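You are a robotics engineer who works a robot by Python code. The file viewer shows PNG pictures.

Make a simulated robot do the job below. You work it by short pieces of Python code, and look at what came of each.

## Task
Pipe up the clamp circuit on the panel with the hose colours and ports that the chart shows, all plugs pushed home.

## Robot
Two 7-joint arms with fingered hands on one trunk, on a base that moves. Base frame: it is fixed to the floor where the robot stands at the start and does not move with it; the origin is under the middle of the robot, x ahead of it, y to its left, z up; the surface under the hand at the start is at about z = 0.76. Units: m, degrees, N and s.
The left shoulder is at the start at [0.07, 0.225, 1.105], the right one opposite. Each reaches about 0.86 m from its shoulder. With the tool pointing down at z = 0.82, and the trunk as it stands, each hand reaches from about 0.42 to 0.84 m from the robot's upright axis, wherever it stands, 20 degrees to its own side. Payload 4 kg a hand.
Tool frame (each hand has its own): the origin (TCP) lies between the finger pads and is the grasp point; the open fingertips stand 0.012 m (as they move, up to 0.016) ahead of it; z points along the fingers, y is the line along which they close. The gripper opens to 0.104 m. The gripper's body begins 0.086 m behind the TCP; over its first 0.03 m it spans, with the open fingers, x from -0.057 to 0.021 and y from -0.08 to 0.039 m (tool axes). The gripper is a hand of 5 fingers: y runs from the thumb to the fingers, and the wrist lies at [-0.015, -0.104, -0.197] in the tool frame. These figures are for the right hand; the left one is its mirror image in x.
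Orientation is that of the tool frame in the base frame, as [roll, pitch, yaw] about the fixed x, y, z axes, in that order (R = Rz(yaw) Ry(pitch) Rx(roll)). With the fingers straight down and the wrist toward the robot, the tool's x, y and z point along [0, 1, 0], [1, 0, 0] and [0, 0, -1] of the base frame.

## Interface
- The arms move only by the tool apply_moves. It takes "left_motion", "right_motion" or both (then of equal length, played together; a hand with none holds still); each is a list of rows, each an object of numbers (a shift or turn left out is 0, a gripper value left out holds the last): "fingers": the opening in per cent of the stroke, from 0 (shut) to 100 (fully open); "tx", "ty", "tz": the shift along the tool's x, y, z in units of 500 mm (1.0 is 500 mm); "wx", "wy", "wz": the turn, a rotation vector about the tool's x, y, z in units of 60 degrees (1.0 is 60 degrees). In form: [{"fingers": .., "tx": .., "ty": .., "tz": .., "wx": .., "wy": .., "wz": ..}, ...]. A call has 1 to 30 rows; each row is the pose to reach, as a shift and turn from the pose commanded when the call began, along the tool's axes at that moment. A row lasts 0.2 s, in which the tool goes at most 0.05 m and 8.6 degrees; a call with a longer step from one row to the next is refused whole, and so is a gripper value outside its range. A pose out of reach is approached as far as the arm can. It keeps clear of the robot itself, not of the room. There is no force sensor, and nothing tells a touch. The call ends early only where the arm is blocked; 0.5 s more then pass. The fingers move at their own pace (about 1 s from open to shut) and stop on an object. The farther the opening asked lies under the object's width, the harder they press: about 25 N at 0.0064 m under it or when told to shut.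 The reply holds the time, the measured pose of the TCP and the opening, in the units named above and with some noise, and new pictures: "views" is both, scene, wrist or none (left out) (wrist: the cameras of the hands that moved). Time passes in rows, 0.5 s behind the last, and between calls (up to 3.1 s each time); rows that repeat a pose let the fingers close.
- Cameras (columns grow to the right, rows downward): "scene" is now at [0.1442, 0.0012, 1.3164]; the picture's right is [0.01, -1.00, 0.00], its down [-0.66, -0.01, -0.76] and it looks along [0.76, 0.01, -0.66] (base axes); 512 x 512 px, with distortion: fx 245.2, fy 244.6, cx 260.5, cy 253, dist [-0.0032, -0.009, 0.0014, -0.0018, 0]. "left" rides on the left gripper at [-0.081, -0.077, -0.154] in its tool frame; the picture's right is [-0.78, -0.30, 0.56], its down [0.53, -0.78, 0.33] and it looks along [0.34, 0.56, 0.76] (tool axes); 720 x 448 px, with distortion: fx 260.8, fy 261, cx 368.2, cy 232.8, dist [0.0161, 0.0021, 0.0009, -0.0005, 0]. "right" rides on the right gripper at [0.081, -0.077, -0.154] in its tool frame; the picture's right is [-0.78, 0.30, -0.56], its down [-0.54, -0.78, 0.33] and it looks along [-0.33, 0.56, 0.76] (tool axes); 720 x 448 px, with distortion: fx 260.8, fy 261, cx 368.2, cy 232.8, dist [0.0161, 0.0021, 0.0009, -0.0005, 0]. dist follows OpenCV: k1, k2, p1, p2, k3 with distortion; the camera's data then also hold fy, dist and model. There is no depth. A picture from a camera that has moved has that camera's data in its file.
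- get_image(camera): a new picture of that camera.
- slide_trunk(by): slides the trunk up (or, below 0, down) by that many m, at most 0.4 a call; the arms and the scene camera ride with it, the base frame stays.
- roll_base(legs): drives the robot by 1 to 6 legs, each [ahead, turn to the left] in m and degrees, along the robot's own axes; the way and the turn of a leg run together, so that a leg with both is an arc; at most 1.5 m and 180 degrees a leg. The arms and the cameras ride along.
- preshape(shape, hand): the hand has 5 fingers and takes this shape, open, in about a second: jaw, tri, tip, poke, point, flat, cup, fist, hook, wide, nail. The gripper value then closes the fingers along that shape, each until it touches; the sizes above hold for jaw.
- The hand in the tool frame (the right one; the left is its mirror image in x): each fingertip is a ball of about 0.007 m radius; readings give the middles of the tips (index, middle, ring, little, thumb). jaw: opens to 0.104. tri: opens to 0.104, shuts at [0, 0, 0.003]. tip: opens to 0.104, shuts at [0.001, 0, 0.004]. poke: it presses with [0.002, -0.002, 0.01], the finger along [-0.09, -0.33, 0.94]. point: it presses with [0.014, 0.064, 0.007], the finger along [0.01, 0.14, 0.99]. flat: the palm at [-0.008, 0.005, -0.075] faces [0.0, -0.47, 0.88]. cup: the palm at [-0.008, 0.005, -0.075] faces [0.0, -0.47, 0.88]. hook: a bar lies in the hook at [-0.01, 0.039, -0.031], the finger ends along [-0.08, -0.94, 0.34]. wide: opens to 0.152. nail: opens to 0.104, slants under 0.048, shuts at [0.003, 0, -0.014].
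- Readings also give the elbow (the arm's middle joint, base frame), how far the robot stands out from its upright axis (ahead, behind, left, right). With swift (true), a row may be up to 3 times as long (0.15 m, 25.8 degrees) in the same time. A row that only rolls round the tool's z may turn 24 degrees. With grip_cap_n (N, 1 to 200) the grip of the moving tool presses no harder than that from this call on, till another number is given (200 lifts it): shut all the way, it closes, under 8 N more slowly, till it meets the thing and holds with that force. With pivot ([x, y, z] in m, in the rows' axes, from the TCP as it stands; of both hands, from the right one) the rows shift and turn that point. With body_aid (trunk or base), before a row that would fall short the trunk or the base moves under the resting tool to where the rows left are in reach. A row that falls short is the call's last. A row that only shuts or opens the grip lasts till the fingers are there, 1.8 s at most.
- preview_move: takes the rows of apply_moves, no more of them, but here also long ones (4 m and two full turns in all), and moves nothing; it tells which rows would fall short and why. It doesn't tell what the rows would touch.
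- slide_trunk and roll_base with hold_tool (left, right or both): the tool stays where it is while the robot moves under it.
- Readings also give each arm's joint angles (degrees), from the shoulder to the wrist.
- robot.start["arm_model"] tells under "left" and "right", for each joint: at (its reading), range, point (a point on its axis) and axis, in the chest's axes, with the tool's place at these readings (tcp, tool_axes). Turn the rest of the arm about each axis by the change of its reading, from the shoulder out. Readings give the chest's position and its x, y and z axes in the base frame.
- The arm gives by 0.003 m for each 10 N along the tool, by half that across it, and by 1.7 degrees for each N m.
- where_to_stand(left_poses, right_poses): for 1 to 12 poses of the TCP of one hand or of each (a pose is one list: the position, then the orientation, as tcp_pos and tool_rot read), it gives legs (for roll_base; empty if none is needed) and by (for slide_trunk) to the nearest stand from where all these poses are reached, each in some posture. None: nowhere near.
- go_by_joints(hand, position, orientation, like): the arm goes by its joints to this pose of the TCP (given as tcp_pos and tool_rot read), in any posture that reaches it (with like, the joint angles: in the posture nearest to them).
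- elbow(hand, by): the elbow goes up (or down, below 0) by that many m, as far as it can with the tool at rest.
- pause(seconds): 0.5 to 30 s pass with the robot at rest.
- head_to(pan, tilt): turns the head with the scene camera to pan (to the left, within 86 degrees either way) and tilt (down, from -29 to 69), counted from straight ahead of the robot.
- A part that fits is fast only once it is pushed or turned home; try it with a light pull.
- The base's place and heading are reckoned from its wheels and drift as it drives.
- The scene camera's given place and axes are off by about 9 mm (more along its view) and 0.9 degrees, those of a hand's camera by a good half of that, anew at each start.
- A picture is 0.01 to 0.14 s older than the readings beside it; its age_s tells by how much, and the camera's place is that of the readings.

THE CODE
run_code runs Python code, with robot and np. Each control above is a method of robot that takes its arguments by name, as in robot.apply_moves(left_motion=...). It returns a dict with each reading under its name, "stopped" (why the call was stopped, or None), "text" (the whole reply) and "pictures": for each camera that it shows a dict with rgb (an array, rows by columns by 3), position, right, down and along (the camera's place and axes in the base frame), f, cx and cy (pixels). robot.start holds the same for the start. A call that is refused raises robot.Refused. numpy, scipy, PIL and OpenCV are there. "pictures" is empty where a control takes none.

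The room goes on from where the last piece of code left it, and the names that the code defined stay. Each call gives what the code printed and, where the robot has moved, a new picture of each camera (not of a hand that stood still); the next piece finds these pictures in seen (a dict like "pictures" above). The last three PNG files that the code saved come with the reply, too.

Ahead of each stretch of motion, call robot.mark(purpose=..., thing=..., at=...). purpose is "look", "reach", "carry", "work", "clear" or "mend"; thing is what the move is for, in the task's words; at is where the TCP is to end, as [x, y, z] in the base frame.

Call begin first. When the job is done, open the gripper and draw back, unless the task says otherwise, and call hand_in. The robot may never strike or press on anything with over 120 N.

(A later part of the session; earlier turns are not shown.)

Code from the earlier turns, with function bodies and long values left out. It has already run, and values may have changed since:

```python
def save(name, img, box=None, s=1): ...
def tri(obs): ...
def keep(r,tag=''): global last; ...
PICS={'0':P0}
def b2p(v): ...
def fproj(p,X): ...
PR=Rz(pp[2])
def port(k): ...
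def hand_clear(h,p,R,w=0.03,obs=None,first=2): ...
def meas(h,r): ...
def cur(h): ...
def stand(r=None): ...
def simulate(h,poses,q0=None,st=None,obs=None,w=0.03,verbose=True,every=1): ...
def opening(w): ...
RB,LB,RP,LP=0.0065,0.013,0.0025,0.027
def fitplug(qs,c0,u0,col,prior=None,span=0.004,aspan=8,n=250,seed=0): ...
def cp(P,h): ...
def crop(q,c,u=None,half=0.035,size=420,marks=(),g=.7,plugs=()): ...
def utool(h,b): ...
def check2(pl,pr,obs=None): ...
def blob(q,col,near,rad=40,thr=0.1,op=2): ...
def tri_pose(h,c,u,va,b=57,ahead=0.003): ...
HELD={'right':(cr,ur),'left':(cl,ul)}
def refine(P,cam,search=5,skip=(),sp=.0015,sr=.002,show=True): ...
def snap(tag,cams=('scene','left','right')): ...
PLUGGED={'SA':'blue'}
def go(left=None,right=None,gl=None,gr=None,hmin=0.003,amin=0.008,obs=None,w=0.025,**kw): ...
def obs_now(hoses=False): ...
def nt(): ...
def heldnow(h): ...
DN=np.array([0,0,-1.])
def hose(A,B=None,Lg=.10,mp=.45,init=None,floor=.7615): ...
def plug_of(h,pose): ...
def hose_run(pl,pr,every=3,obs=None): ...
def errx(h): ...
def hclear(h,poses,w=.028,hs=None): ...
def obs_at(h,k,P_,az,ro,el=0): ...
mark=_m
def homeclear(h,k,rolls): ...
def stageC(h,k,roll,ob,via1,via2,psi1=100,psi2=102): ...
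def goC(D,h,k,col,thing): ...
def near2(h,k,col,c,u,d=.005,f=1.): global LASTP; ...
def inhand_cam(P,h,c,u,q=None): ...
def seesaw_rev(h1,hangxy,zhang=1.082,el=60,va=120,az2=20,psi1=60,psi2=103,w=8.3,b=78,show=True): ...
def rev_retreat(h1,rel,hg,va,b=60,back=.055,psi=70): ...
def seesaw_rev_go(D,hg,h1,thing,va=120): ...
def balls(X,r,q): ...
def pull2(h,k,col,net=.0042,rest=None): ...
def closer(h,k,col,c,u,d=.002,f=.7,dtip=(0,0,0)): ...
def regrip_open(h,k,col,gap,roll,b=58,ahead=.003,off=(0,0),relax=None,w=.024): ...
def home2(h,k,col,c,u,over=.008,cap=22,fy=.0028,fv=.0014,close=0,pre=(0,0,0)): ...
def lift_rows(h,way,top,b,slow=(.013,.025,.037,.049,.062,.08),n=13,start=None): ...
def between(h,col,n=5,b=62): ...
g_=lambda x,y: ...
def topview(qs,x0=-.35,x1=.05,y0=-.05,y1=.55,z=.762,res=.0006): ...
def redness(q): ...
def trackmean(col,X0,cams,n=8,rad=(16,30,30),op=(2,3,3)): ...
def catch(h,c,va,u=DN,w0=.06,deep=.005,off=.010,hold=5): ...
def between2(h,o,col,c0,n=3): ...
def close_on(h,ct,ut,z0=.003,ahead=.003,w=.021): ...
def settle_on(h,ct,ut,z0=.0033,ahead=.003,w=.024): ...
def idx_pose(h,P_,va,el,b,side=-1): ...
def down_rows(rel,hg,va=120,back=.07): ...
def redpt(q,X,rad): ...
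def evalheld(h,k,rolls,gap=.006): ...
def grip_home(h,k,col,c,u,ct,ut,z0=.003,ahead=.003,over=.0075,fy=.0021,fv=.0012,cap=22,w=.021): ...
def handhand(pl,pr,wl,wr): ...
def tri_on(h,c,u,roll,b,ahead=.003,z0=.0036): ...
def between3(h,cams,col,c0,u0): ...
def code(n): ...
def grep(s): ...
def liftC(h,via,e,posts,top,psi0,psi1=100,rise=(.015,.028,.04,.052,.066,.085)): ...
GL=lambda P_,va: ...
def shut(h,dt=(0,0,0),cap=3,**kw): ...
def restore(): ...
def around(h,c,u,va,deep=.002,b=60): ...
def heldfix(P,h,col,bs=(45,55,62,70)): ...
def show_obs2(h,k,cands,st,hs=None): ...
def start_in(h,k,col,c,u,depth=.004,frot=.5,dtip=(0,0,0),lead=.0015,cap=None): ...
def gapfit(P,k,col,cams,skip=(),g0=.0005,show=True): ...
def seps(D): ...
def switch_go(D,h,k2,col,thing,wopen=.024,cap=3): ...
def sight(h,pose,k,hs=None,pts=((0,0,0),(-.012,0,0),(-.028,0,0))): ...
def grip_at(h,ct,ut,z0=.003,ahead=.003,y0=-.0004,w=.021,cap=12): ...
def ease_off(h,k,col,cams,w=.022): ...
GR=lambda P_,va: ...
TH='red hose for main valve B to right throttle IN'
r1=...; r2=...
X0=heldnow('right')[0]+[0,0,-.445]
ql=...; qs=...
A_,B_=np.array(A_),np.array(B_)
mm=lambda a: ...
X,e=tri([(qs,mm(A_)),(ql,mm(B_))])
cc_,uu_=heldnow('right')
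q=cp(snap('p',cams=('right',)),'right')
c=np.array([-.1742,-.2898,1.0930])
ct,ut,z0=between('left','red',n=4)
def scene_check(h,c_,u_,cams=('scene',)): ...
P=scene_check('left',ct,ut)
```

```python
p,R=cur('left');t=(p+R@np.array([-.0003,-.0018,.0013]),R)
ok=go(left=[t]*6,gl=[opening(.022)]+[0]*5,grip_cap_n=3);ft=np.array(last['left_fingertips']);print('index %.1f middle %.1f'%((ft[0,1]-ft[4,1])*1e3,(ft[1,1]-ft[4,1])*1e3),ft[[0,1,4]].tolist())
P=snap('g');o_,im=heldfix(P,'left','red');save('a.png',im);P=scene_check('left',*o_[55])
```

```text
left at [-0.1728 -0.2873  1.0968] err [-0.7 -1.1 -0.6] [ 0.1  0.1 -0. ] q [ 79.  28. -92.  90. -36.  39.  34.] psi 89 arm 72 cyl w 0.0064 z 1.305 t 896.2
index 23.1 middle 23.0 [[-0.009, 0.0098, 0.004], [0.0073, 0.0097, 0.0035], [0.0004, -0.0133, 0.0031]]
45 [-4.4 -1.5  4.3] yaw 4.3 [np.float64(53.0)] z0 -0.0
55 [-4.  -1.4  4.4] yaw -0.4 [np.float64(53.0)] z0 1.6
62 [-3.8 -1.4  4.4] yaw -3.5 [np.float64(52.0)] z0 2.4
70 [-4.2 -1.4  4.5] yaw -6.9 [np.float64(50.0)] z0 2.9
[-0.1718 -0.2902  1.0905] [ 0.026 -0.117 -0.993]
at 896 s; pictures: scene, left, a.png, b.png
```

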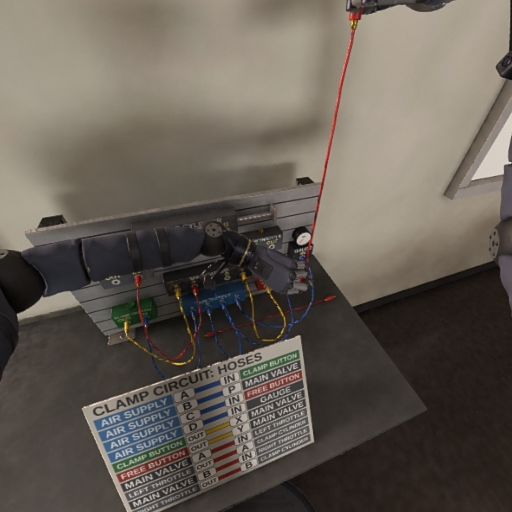

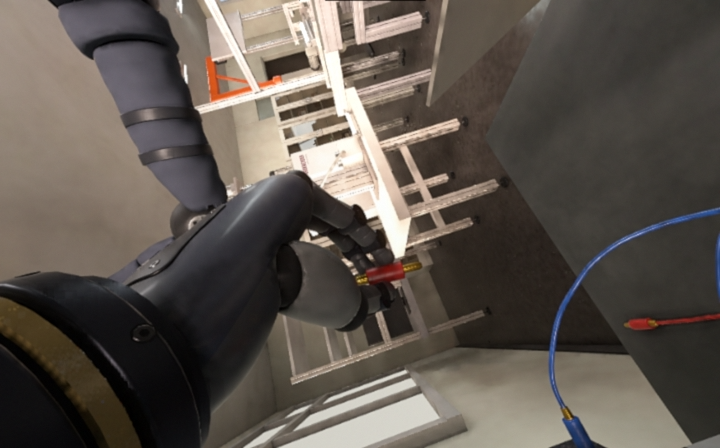

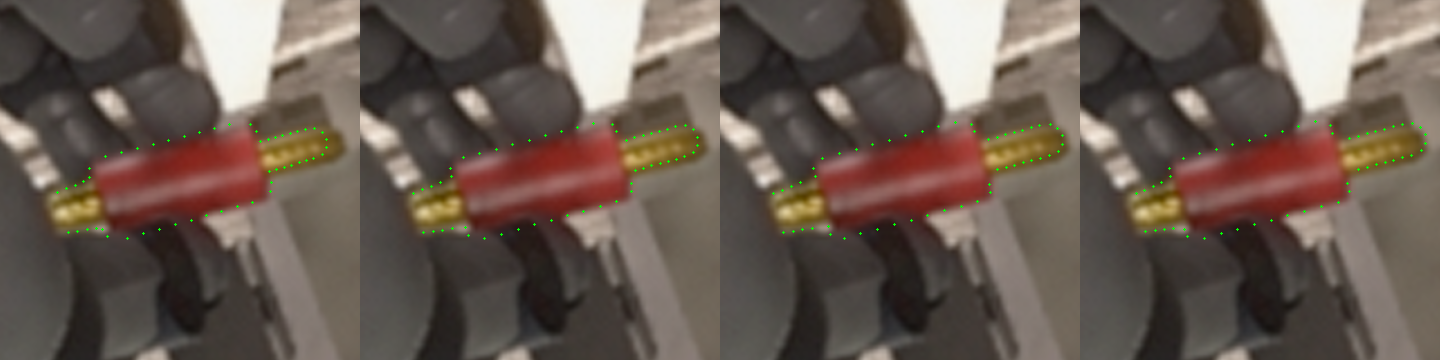

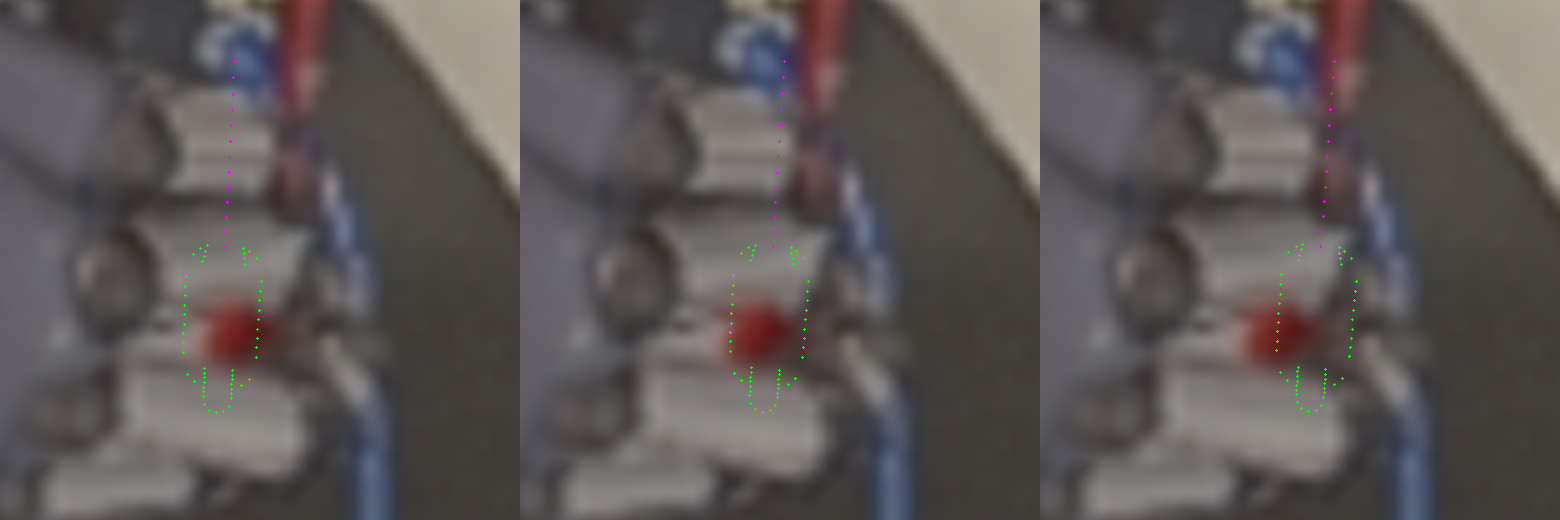

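```python
u_=utool('left',64);u_[1]=-.05;HELD['left']=(np.array([-.0038,-.0014,.0044]),u_/np.linalg.norm(u_))
for xy in([-.18,-.25],[-.17,-.24]):
    D,hg=seesaw_rev('right',xy,zhang=1.112,el=30,va=100,az2=24,psi1=50,show=False);check2(D['left'],D['right'])
    print([int(1e3*hand_clear('right',*x,.013,obs_now())[0]) for x in D['right']]);print(hclear('right',D['right']));H_=hose_run(D['left'],D['right'],6);print(hg,D['left'][-1][0],len(D['left']))
    rr=rev_retreat('right',D['right'][-1],hg,-20-120);q_=simulate('right',D['right']+rr,verbose=False)
    for x,y in list(zip(q_,D['right']+rr))[len(D['right'])-1::5]: print(x[0].round(),int(x[1]),int(x[2]*1e3),int(x[3]*1e3),hclear('right',[y],.06,hs=[hose(plug_of('left',D['left'][-1]))]),hclear('right',[y],.09))
```

```text
left n 19 min mg 31 arm 72 hand 42 minq6 41 end q [126.  13. -75.  69. -77.  84. -31.]
right n 19 min mg 23 arm 138 hand 43 minq6 68 end q [   9.   21.  -14.  129. -132.   68.  -49.]
sep 105
[367, 373, 371, 357, 341, 324, 307, 288, 267, 245, 227, 196, 167, 135, 107, 82, 61, 48, 42]
[542, 537, 530, 522, 506, 481, 454, 425, 392, 356, 320, 286, 256, 232, 212, 196, 184, 174, 167]
0 dist 0.434 ends 0.434 low 1.120 xmin -0.175 clear L 19 R 56 room 134 chart
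6 dist 0.242 ends 0.239 low 1.239 xmin -0.290 clear L 17 R 15 room 160 cyl
12 dist 0.195 ends 0.190 low 1.226 xmin -0.291 clear L 17 R 17 room 196 chart
18 dist 0.411 ends 0.414 low 1.130 xmin -0.208 clear L 29 R 8 room 118 chart
[-0.18  -0.25   1.112] [-0.1389 -0.2862  1.53  ] 19
[   9.   21.  -14.  129. -132.   68.  -49.] 31 137 42 [21] [144]
[   8.   29.   -7.  131. -121.   71.  -41.] 43 175 57 [48] [144]
[  18.   35.   -6.  126. -102.   88.   -4.] 26 222 83 [79] [187]
[ 27.  35. -10. 114. -84.  95.  30.] 19 237 84 [84] [224]
[ 30.  33. -14. 105. -73.  93.  54.] 21 233 88 [68] [190]
left n 19 min mg 30 arm 72 hand 41 minq6 41 end q [124.  14. -72.  69. -79.  85. -32.]
right n 19 min mg 23 arm 137 hand 42 minq6 68 end q [  11.   20.  -17.  128. -134.   68.  -47.]
sep 105
[367, 373, 370, 356, 339, 322, 304, 283, 260, 237, 219, 188, 160, 129, 101, 77, 57, 46, 41]
[542, 537, 529, 521, 505, 479, 451, 421, 387, 349, 314, 280, 252, 228, 209, 194, 180, 165, 158]
0 dist 0.434 ends 0.434 low 1.120 xmin -0.175 clear L 19 R 56 room 134 chart
6 dist 0.241 ends 0.238 low 1.238 xmin -0.288 clear L 17 R 15 room 157 cyl
12 dist 0.195 ends 0.191 low 1.223 xmin -0.285 clear L 17 R 17 room 193 chart
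18 dist 0.411 ends 0.414 low 1.130 xmin -0.198 clear L 29 R 8 room 123 chart
[-0.17  -0.24   1.112] [-0.1289 -0.2762  1.53  ] 19
[  11.   20.  -17.  128. -134.   68.  -47.] 29 137 41 [21] [135]
[  10.   29.  -11.  130. -123.   70.  -39.] 40 174 53 [48] [141]
[  19.   31.   -6.  125. -105.   91.   -3.] 24 208 79 [79] [183]
[ 28.  31. -10. 113. -88.  97.  31.] 17 224 79 [84] [218]
[ 30.  29. -13. 104. -76.  95.  55.] 20 220 87 [68] [187]
at 896 s; pictures: none, as the robot has not moved
```

```python
D,hg=seesaw_rev('right',[-.18,-.25],zhang=1.112,el=32,va=100,az2=24,psi1=50,show=False)
if seesaw_rev_go(D,hg,'right','red hose'):
    A_,B_=[],[]
    for i in range(6):
        P=snap('t',cams=('scene','right'));qs,ql=cp(P,'scene'),cp(P,'right');A_.append(redpt(qs,hg,11));bb=blob(ql,'red',fproj(ql,hg)[0],rad=50,op=4,thr=.15)
        if bb is not None: B_.append(bb[:2])
    A_,B_=np.array(A_),np.array(B_);print(A_.T.round(1),B_.T.round(0),fproj(qs,hg));X,e=tri([(qs,mm(A_)),(ql,mm(B_))]);print(X,e,hg)
    P2=snap('g',cams=('left',));o_,im=heldfix(P2,'left','red',bs=(55,65));print(last['left_fingertips'])
    save('a.png',np.hstack([crop(qs,X,DN,half=.05,size=360),crop(ql,X,DN,half=.05,size=360),im]))
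```

```text
left at [-0.1389 -0.2862  1.53  ] err [-0.3  0.3 -1.2] [ 0.2 -0.3 -0.2] q [130.  14. -81.  68. -72.  80. -32.] psi 99 arm 312 chart w 0.0066 z 1.302 t 900.6
right at [-0.1825 -0.2314  1.1243] err [ 0.5 -0.2 -1.7] [-0.2  0.3 -0.1] q [  17.   40.  -30.  130. -133.   51.  -33.] psi 48 arm 180 chart w 0.0077 z 1.302 t 900.6
widths 0.0077 [[-0.009, 0.0098, 0.004], [0.0079, 0.0108, 0.0037], [0.0004, -0.0133, 0.0031]]
right at [-0.2245 -0.2873  1.1168] err [-0.1 -1.  -1.2] [-0.1  0.1 -0.1] q [ 34.  44. -25. 105. -64.  82.  50.] psi 50 arm 262 chart w 0.0901 z 1.302 t 906.7
[[285.4 285.4 285.4 285.4 285.4 285.4]
 [278.3 278.3 278.3 278.3 278.3 278.3]] [[355. 354. 354. 355. 355. 355.]
 [308. 308. 308. 308. 308. 308.]] [[289.1753 278.4991]]
[-0.174  -0.2441  1.1094] [0.0007, 0.0007] [-0.18  -0.25   1.112]
55 [-5.1 -1.3  4.5] yaw -5.3 [np.float64(56.0)] z0 0.9
65 [-4.9 -1.2  5.1] yaw -9.0 [np.float64(58.0)] z0 2.8
[[-0.009, 0.0098, 0.004], [0.0079, 0.0108, 0.0037], [0.0251, -0.0062, -0.0597], [0.0381, -0.0068, -0.0669], [-0.0005, -0.013, 0.0036]]
at 908 s; pictures: scene, right, left, a.png
```

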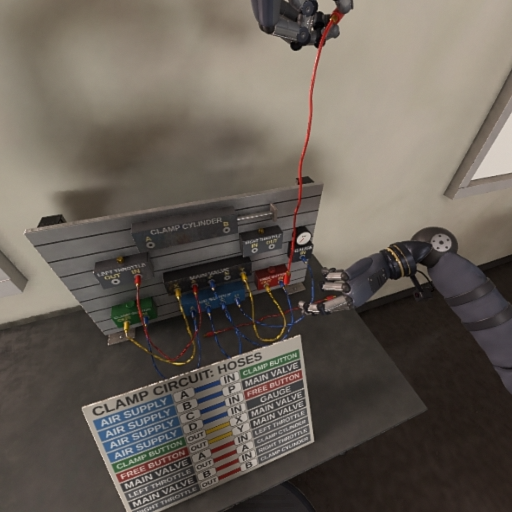

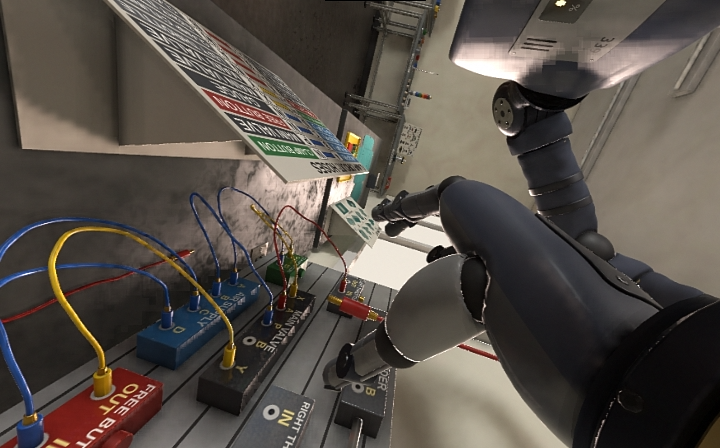

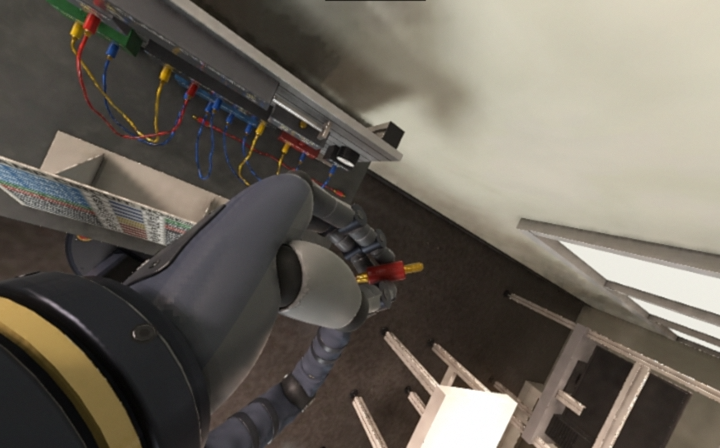

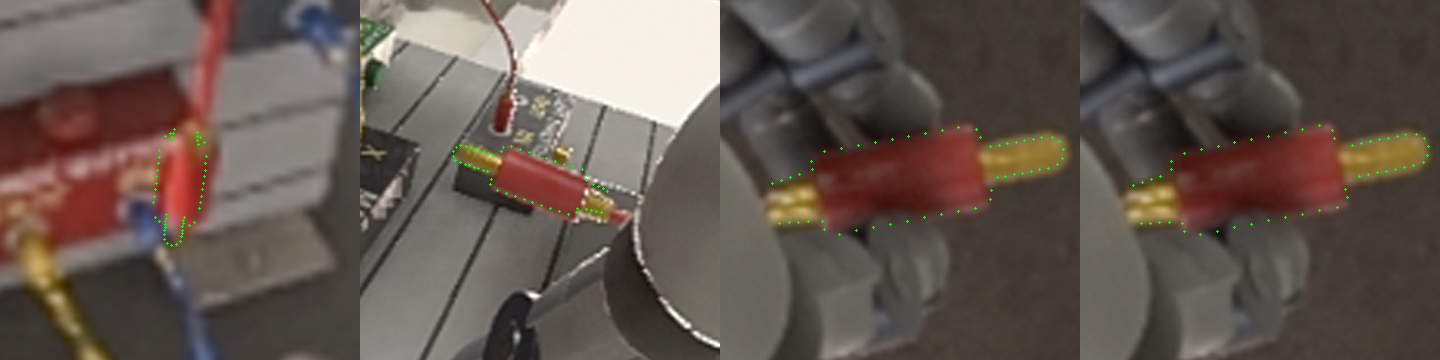

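```python
P=snap('g');qs=refine(P,'scene',search=3,skip=tuple(PLUGGED));qr=cp(P,'right')
c,u,s=fitplug([qr],X,DN,'red',prior=lambda c,u:((u[0]**2+u[1]**2)/.1**2),aspan=6,span=.004,n=200);print(c,u,s)
r_=c-qr['position'];r_/=np.linalg.norm(r_);print(r_,(X-c)@r_)
cs=[X+(c-X)-((c-X)@r_)*r_+t*r_ for t in(0,-.002,-.004)]
save('a.png',np.hstack([crop(qs,X+[0,0,.01],half=.04,size=480,g=.8,marks=[np.array([x-s*u for s in np.arange(.02,.06,.004)])],plugs=[(x,u)]) for x in cs]));print(np.round(cs,4))
```

```text
scene CA CB LO RI RO MB shift [-0.4  0.3  0.2] [-0.04 -0.    0.05] res 0.05
[-0.1742 -0.2463  1.1105] [-0.0575  0.0321 -0.9978] [np.float64(84.0)]
[ 0.5378  0.8415 -0.0513] 0.0020747313018078927
[[-0.1731 -0.2446  1.1104]
 [-0.1742 -0.2463  1.1105]
 [-0.1753 -0.2479  1.1106]]
at 908 s; pictures: a.png
```

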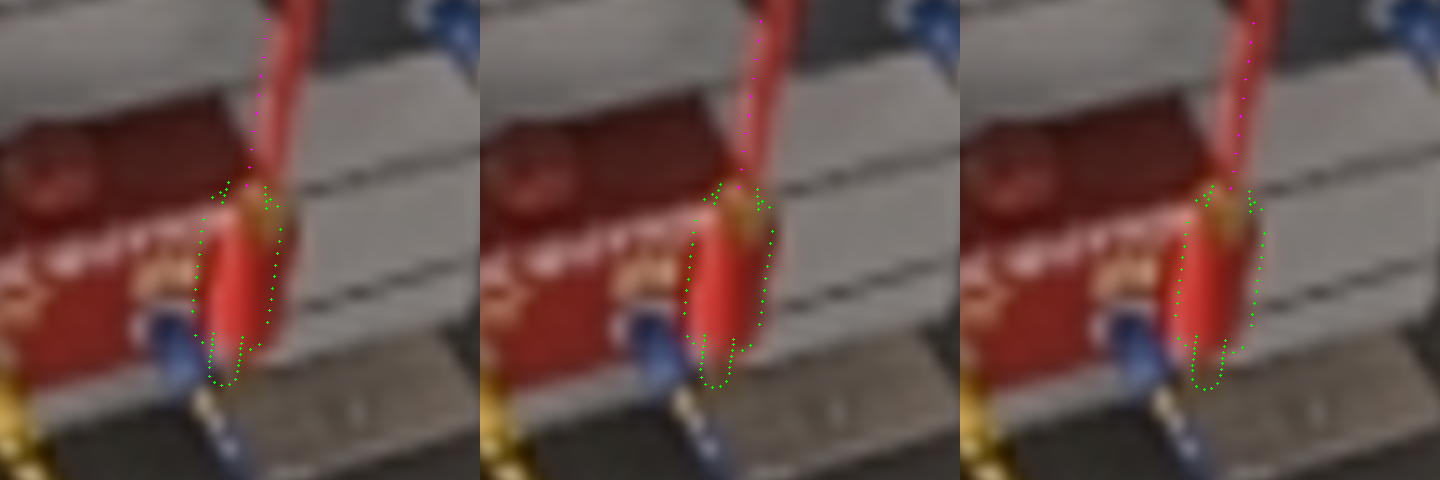

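```python
c=np.array([-.1746,-.2469,1.1105]);u=np.array([-.057,.055,-1.]);u/=np.linalg.norm(u)
mark('reach','hanging plug of the red hose',tri_pose('right',c,u,-140)[0])
ok=around('right',c+[0,0,.0005],u,-140,deep=.0007);ct,ut,z0=between('right','red',n=3,b=60)
pm,Rm=meas('right',last);x=(PR.T@Rm).T@(c-b2p(pm));print('expected',x*1e3,'z0',(x[2]-x[0]*.577)*1e3);P=scene_check('right',ct,ut)
```

```text
right at [-0.176  -0.2482  1.1166] err [-0.1 -0.  -0.9] [0.1 0.  0.2] q [ 41.  34. -31.  96. -68.  82.  53.] psi 45 arm 223 chart w 0.0223 z 1.303 t 909.9
x [3.  2.9 3. ] y [0.5 0.6 0.5] z0 [4.  4.2 4.1] [65. 65. 66.]
expected [ 3.5537 -0.3932  4.3242] z0 2.2737116994322846
[-0.174  -0.2452  1.1104] [-0.052  0.054 -0.997]
at 910 s; pictures: scene, right, a.png, b.png
```

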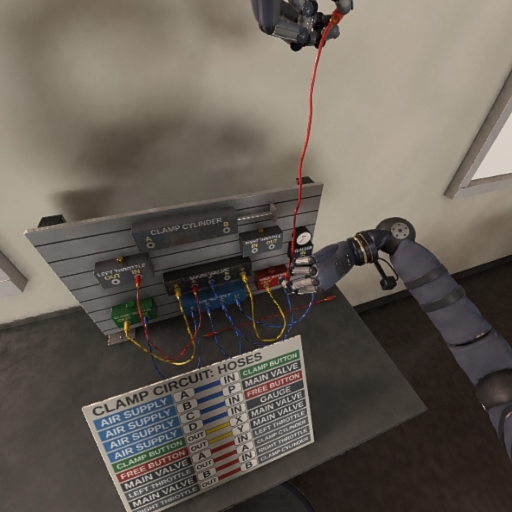

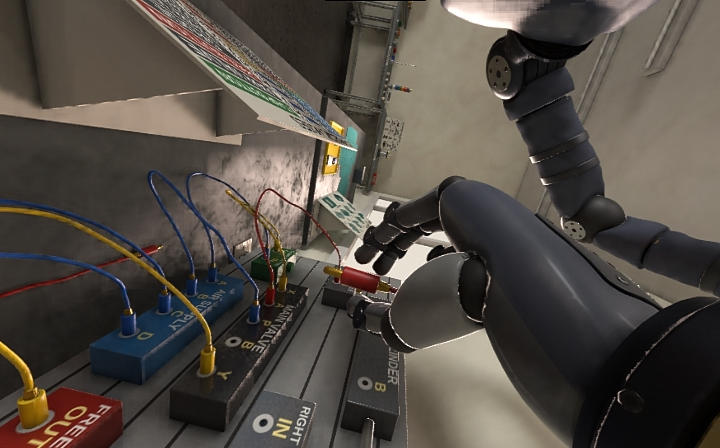

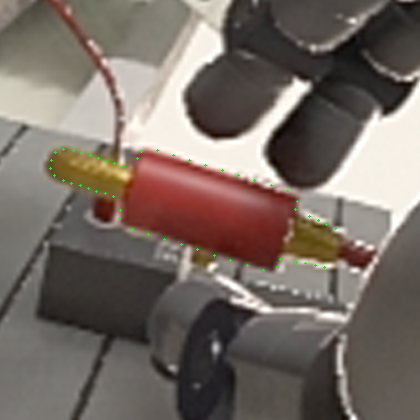

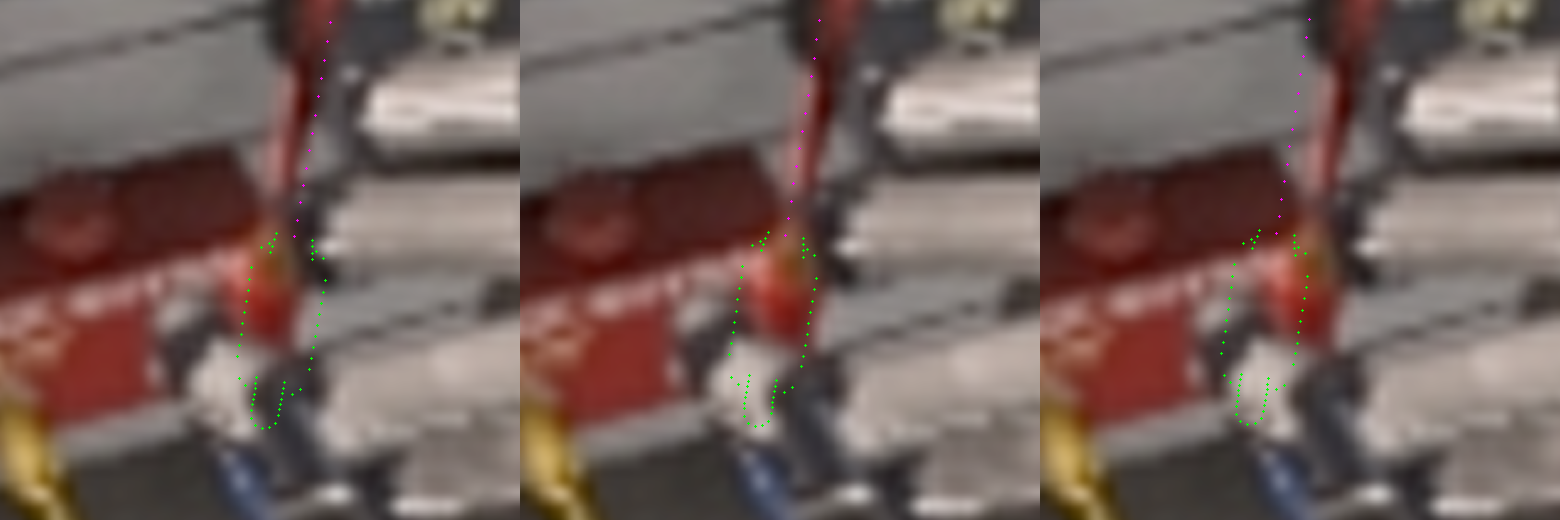

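```python
def close_on(h,col,dt):
    p,R=cur(h);t=(p+R@np.array(dt),R)
    ok=go(**{h:[t]*6,'g'+h[0]:[opening(.022)]+[0]*5},grip_cap_n=3);ft=np.array(last[h+'_fingertips']);print('index %.1f middle %.1f'%((ft[0,1]-ft[4,1])*1e3,(ft[1,1]-ft[4,1])*1e3),ft[[0,1,4]].tolist())
    P=snap('g');o_,im=heldfix(P,h,col);save('a.png',im);scene_check(h,*o_[55]);return o_
o2=close_on('right','red',(.0003,.001,.0007))
```

```text
right at [-0.1763 -0.2471  1.1161] err [ 1.3 -0.3 -1.7] [0.1 0.1 0.2] q [ 41.  33. -31.  96. -68.  82.  53.] psi 45 arm 222 chart w 0.0084 z 1.303 t 911.6
index 23.6 middle 24.1 [[0.0094, 0.0101, 0.0038], [-0.0098, 0.0106, 0.0041], [-0.0002, -0.0135, 0.0029]]
45 [ 3.5 -1.4  3. ] yaw 1.3 [np.float64(52.0)] z0 -0.5
55 [ 3.5 -1.4  3. ] yaw -3.2 [np.float64(54.0)] z0 0.6
62 [ 3.5 -1.4  3.3] yaw -6.2 [np.float64(55.0)] z0 1.4
70 [ 3.1 -1.3  3.6] yaw -9.0 [np.float64(54.0)] z0 2.5
[-0.1737 -0.2477  1.1098] [ 0.044  0.069 -0.997]
at 912 s; pictures: scene, right, a.png, b.png
```

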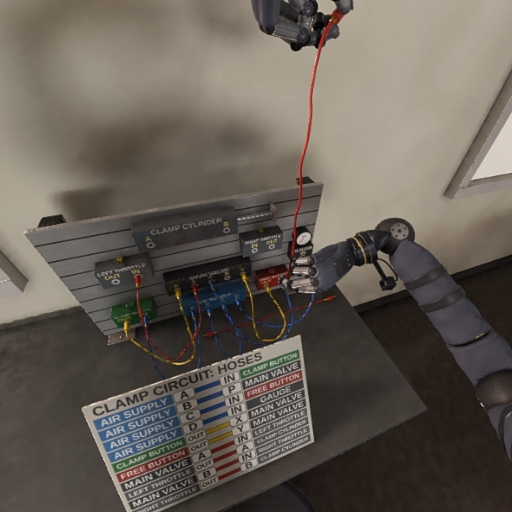

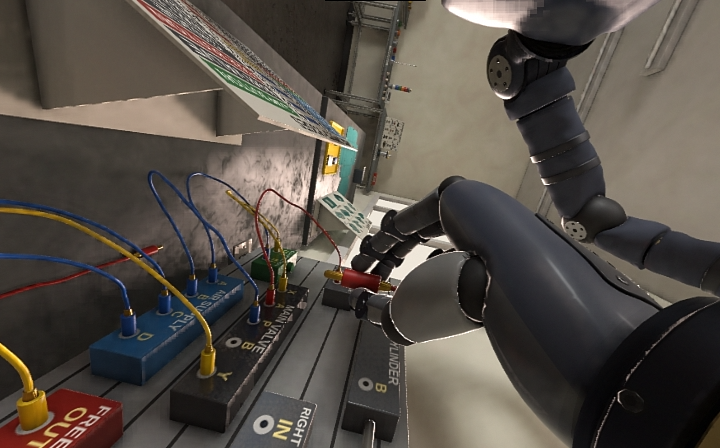

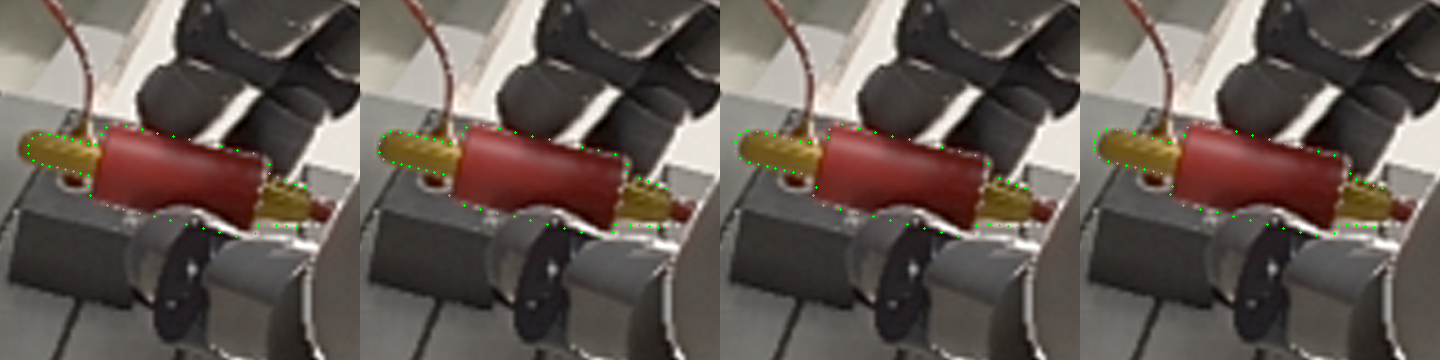

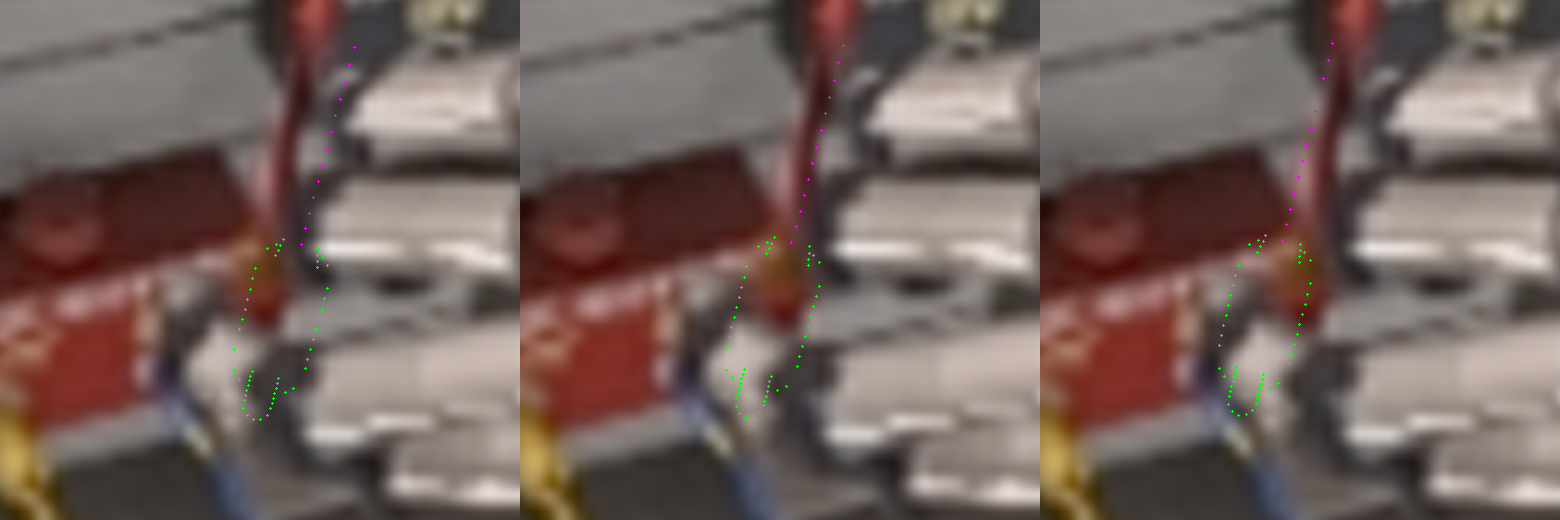

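```python
u_=utool('right',57);u_[1]=-.06;HELD['right']=(np.array([.0032,-.001,.0039]),u_/np.linalg.norm(u_))
P=snap('g',cams=('left',));o_,im=heldfix(P,'left','red',bs=(50,58,65));save('a.png',im);print(last['left_fingertips'])
u_=utool('left',58);u_[1]=-.09;HELD['left']=(np.array([-.0048,-.0013,.0048]),u_/np.linalg.norm(u_))
evalheld('left','MB',(2,6,10),gap=0.);homeclear('left','MB',(6,))
for P_,az,ro,el in(([-.115,.165,.06],27,57,0),([-.115,.175,.07],28,57,0),([-.115,.16,.07],26,52,0)):
    show_obs2('right','MB',[(P_,az,ro,el)],stand());print(sight('right',obs_at('right','MB',P_,az,ro,el),'MB'))
ob=obs_at('right','MB',[-.115,.17,.065],27,56);print(cur('left')[0],cur('right')[0],ob[0])
D=stageC('left','MB',6,ob,[np.array([-.13,-.19,1.35]),np.array([-.09,-.145,1.06])],[np.array([-.15,-.30,1.08])],psi1=108,psi2=80)
print(hclear('left',D['left'],.013),hclear('right',D['right'],.013))
```

```text
50 [-5.4 -1.4  4.4] yaw -3.2 [np.float64(57.0)] z0 -0.1
58 [-5.  -1.4  4.4] yaw -6.7 [np.float64(59.0)] z0 1.2
65 [-4.9 -1.3  4.9] yaw -9.3 [np.float64(60.0)] z0 2.6
[[-0.009, 0.0098, 0.004], [0.0079, 0.0108, 0.0037], [0.0251, -0.0062, -0.0597], [0.0381, -0.0068, -0.0669], [-0.0005, -0.013, 0.0036]]
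left MB 2 [[(0, 5, 'mv'), (22, 6, 'cyl')], [(0, 5, 'mv'), (7, 6, 'pP')]] hose [17, 17] 108..132(e65) 104..132(e59)
left MB 6 [[(0, 5, 'mv'), (22, 6, 'cyl')], [(0, 5, 'mv'), (7, 5, 'pP')]] hose [16, 15] 104..132(e69) 100..132(e63)
left MB 10 [[(0, 5, 'mv'), (22, 6, 'cyl')], [(2, 4, 'pP'), (7, 5, 'pP')]] hose [14, 13] 96..136(e73) 92..132(e67)
6 [(0, 3, 'mv'), (22, 4, 'cyl'), (1, 7, 'mv'), (2, 8, 'mv')] camera [(14, 'cyl'), (4, 'cyl')]
right MB [-0.115, 0.165, 0.06] 27 57 0 d 0.35 elev 39 graze 14 [233. 292.] hand 71 pGA hose 49 12..124(e90)
[26, 26, 26]
right MB [-0.115, 0.175, 0.07] 28 57 0 d 0.37 elev 39 graze 13 [235. 290.] hand 72 pGA hose 55 16..124(e89)
[26, 26, 26]
right MB [-0.115, 0.16, 0.07] 26 52 0 d 0.35 elev 43 graze 16 [237. 295.] hand 79 pGA hose 63 12..124(e95)
[29, 29, 29]
[-0.1389 -0.2862  1.53  ] [-0.1763 -0.2471  1.1161] [-0.115  -0.314   1.0278]
way (np.float64(0.07234836146460102), 0, 0.01)
way (np.float64(0.0788381389558182), 0, 0.01)
left n 22 min mg 9 arm 121 hand 35 minq6 80 end q [  81.    2. -108.   69. -116.  106.   18.]
right n 22 min mg 29 arm 202 hand 71 minq6 83 end q [  42.   30.  -33.   91. -115.   85.  -75.]
sep 58
0 dist 0.416 ends 0.386 low 1.132 xmin -0.184 clear L 24 R 12 room 135 chart
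2 dist 0.374 ends 0.348 low 1.126 xmin -0.219 clear L 20 R 13 room 132 chart
4 dist 0.329 ends 0.308 low 1.119 xmin -0.242 clear L 20 R 14 room 128 chart
6 dist 0.287 ends 0.272 low 1.109 xmin -0.257 clear L 20 R 15 room 126 chart
8 dist 0.247 ends 0.238 low 1.099 xmin -0.264 clear L 20 R 15 room 107 chart
10 dist 0.212 ends 0.210 low 1.088 xmin -0.266 clear L 20 R 16 room 80 chart
12 dist 0.185 ends 0.188 low 1.076 xmin -0.266 clear L 21 R 16 room 48 chart
14 dist 0.169 ends 0.176 low 1.042 xmin -0.265 clear L 21 R 17 room 12 chart
16 dist 0.166 ends 0.175 low 1.002 xmin -0.260 clear L 21 R 18 room 8 chart
18 dist 0.177 ends 0.184 low 0.958 xmin -0.245 clear L 21 R 20 room 40 chart
20 dist 0.190 ends 0.196 low 0.923 xmin -0.228 clear L 20 R 21 room 48 pP
21 dist 0.192 ends 0.198 low 0.917 xmin -0.224 clear L 20 R 22 room 47 pP
14 58
[532, 514, 488, 461, 433, 406, 379, 353, 327, 298, 269, 240, 210, 179, 149, 119, 89, 61, 40, 25, 16, 14] [177, 175, 173, 172, 170, 168, 167, 158, 148, 138, 130, 121, 111, 103, 95, 88, 81, 74, 68, 63, 60, 58]
at 912 s; pictures: a.png
```

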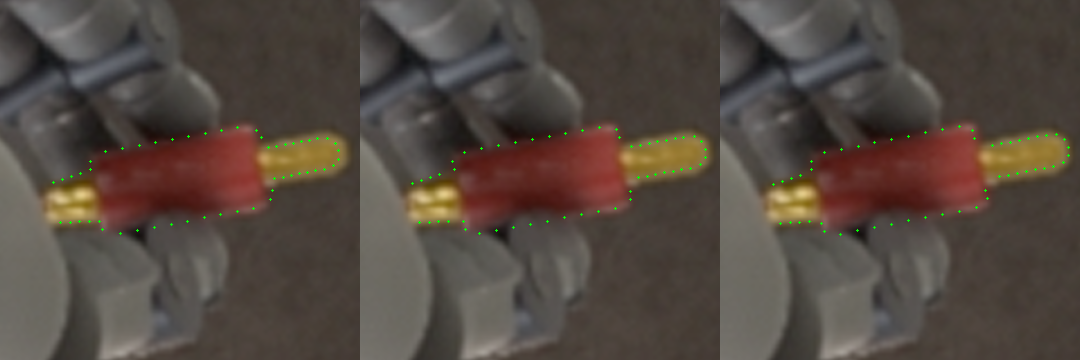

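```python
D=stageC('left','MB',7,ob,[np.array([-.105,-.18,1.35]),np.array([-.07,-.143,1.09])],[np.array([-.13,-.305,1.085])],psi1=110,psi2=80)
r=goC(D,'left','MB','red','red plug to main valve B')
if r is not None:
    c,u=r;P=PICS['m1'];_=inhand_cam(P,'left',c,u,q=refine(P,'left',show=False));print(last['left_fingertips'],last['right_fingertips'])
```

```text
way (np.float64(0.04822099148065226), 0, 0.01)
way (np.float64(0.09067904553157258), 0, 0.01)
left n 22 min mg 10 arm 120 hand 34 minq6 80 end q [  81.    3. -108.   70. -116.  105.   18.]
right n 22 min mg 29 arm 202 hand 83 minq6 83 end q [  42.   30.  -33.   91. -115.   85.  -75.]
sep 61
0 dist 0.416 ends 0.387 low 1.132 xmin -0.182 clear L 24 R 12 room 136 chart
2 dist 0.375 ends 0.349 low 1.130 xmin -0.212 clear L 20 R 13 room 138 chart
4 dist 0.333 ends 0.312 low 1.125 xmin -0.229 clear L 20 R 14 room 140 chart
6 dist 0.294 ends 0.279 low 1.117 xmin -0.239 clear L 20 R 15 room 142 chart
8 dist 0.257 ends 0.248 low 1.108 xmin -0.243 clear L 20 R 15 room 124 chart
10 dist 0.224 ends 0.221 low 1.097 xmin -0.244 clear L 20 R 16 room 98 chart
12 dist 0.197 ends 0.200 low 1.087 xmin -0.244 clear L 20 R 17 room 68 chart
14 dist 0.181 ends 0.186 low 1.056 xmin -0.245 clear L 21 R 18 room 34 chart
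16 dist 0.174 ends 0.181 low 1.015 xmin -0.243 clear L 21 R 19 room 16 chart
18 dist 0.178 ends 0.185 low 0.967 xmin -0.237 clear L 21 R 20 room 43 chart
20 dist 0.189 ends 0.196 low 0.925 xmin -0.227 clear L 20 R 21 room 47 pP
21 dist 0.192 ends 0.198 low 0.917 xmin -0.224 clear L 20 R 22 room 47 pP
14 58
left at [-0.0477 -0.1431  0.9642] err [-0.1 -0.7 -0.7] [-0.2 -0.1 -0.1] q [  89.   -1. -121.   70. -102.   96.   22.] psi 116 arm 121 cyl w 0.0066 z 1.302 t 916.5
right at [-0.115  -0.314   1.0278] err [ 0.6  0.4 -1.4] [-0.1 -0.1 -0.2] q [  48.   36.  -45.   91. -108.   77.  -72.] psi 56 arm 210 chart w 0.0058 z 1.302 t 916.5
left MB shift [-0.2  0.8  0.2] [0.01 0.   0.01] res 0.01
right RI RO MB shift [ 0.2 -0.5 -0.6] [ 0.08  0.01 -0.  ] res 0.12
tip-port mm [-13.9  -0.6   0.7] az -1.5 el 0.1 vs held [ 0.1 -0.6  0.7] [52.0, 35.0]
in hand [-5.3 -1.1  4.9] z0 1.5 b 57.9 yaw -6.6 tips(i,m,t) s [  1.4 -12.7  -3.4] v [ 2.7 -6.5 -1.5] y [ 10.9  10.6 -11.9] hand-cmd [-0.4 -0.2  0.5]
[[-0.009, 0.0098, 0.004], [0.0079, 0.0095, 0.0042], [0.0251, -0.0062, -0.0597], [0.0381, -0.0068, -0.0669], [-0.0005, -0.013, 0.0036]] [[0.0094, 0.0101, 0.0038], [-0.0098, 0.0106, 0.0041], [-0.0251, -0.0067, -0.0609], [-0.0362, -0.0069, -0.0668], [-0.0002, -0.0135, 0.0029]]
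at 917 s; pictures: scene, right, left, a.png
```

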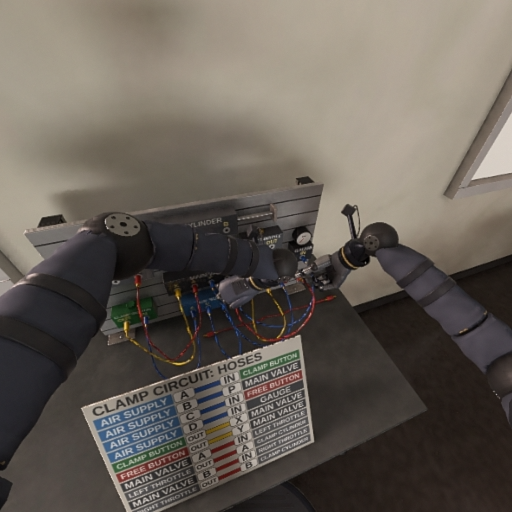

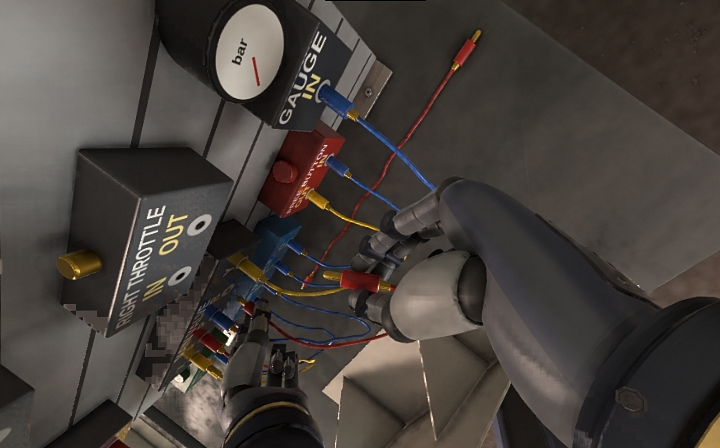

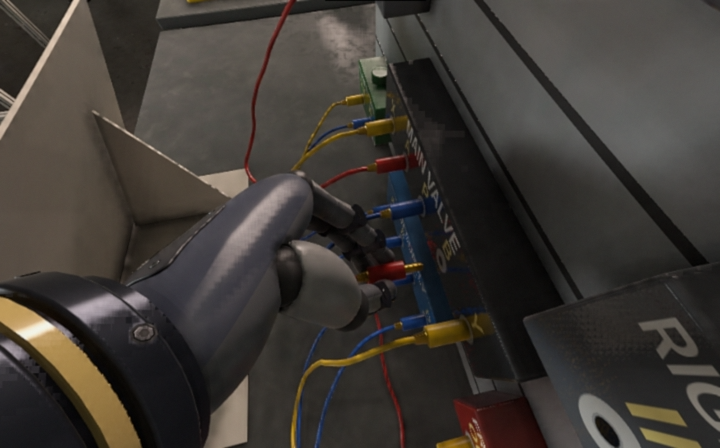

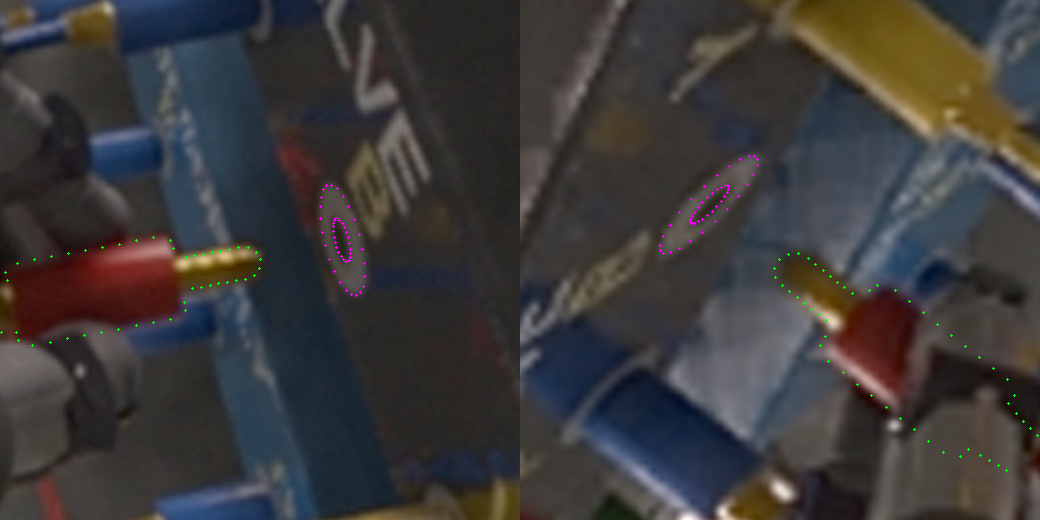

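```python
r=near2('left','MB','red',c,u,f=.6)
if r: c,u=r;print(((c+LP*u-port('MB'))*1e3).round(1),u.round(3))
```

```text
left at [-0.0388 -0.143   0.9635] err [-0.4 -1.4 -1.2] [-0.2 -0.1  0.1] q [  87.   -1. -119.   67. -104.   97.   20.] psi 114 arm 111 cyl w 0.0066 z 1.302 t 917.7
track [ 0.1 -0.4 -0.3] ncc 0.94
track [ 0.3 -0.1  0.1] ncc 0.96
ball-port mm [-7.6 -0.7 -0.4] az -0.5 el 1.3 [47.0, 30.0]
[-5.1 -0.6 -0.3] [ 1.    -0.01   0.013]
at 918 s; pictures: scene, left, a.png
```

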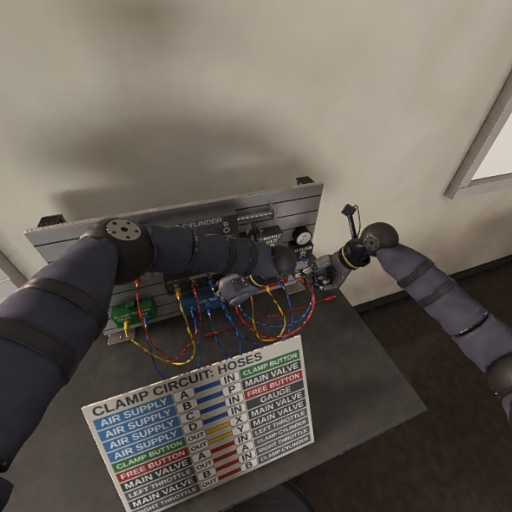

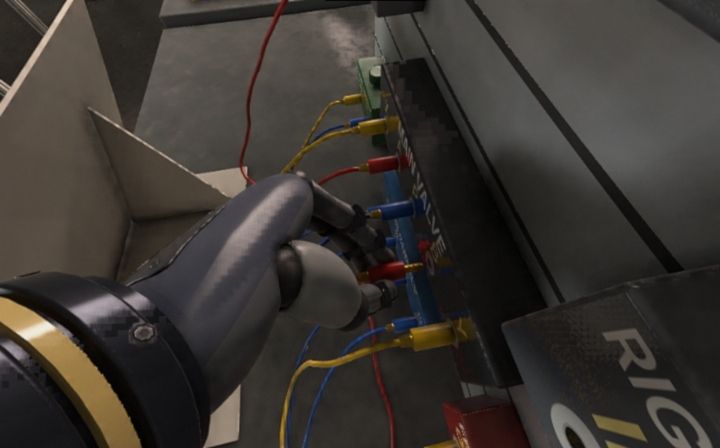

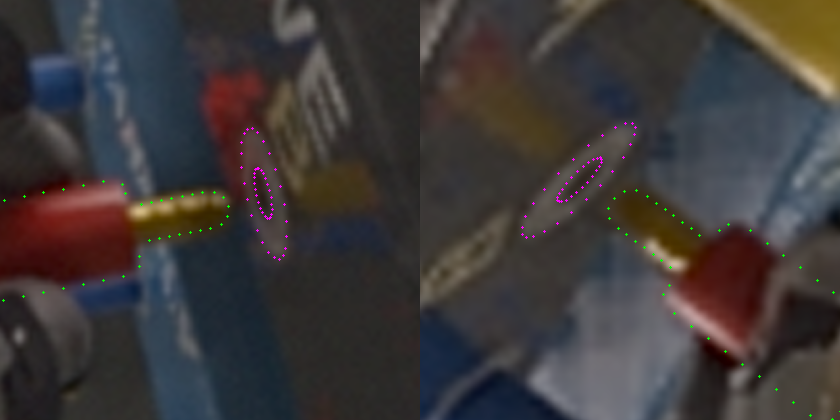

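```python
c,u=start_in('left','MB','red',c,u,depth=.0108,cap=7);print(last['left_fingertips'])
```

```text
left at [-0.0287 -0.1429  0.9641] err [-1.  -0.4  0.3] [ 0.   0.1 -0.2] q [  87.   -1. -119.   65. -104.   96.   17.] psi 114 arm 102 cyl w 0.0066 z 1.303 t 918.9
left at [-0.0229 -0.1442  0.9643] err [-1.8 -0.6  1.1] [ 0.1  0.1 -0. ] q [  87.   -1. -119.   63. -104.   96.   16.] psi 114 arm 97 cyl w 0.0051 z 1.303 t 919.7
track [-0.8  0.2 -0.3] ncc 0.72
track [-0.8 -0.2 -0.6] ncc 0.87
MB gap 6.3 az 0.8 el -1.2 centre off [-0.1  0.5] [27.0, 15.0]
track [-0.8  0.2 -0.3] ncc 0.72
track [-0.8 -0.2 -0.6] ncc 0.87
track [-0.8  0.2 -0.3] ncc 0.72
track [-0.8 -0.2 -0.6] ncc 0.87
in hand [-3.8 -0.6  4.7] z0 2.3 b 57.3 yaw -5.4 tips(i,m,t) s [  3.1 -11.7  -2.9] v [ 3.4 -6.2 -0.9] y [ 10.4  10.  -10.9] hand-cmd [-2.1  0.3  1. ]
[[-0.009, 0.0098, 0.004], [0.0087, 0.0094, 0.0041], [0.0245, -0.005, -0.0642], [0.0366, -0.0058, -0.0693], [0.0001, -0.0115, 0.0033]]
at 920 s; pictures: scene, left, a.png
```

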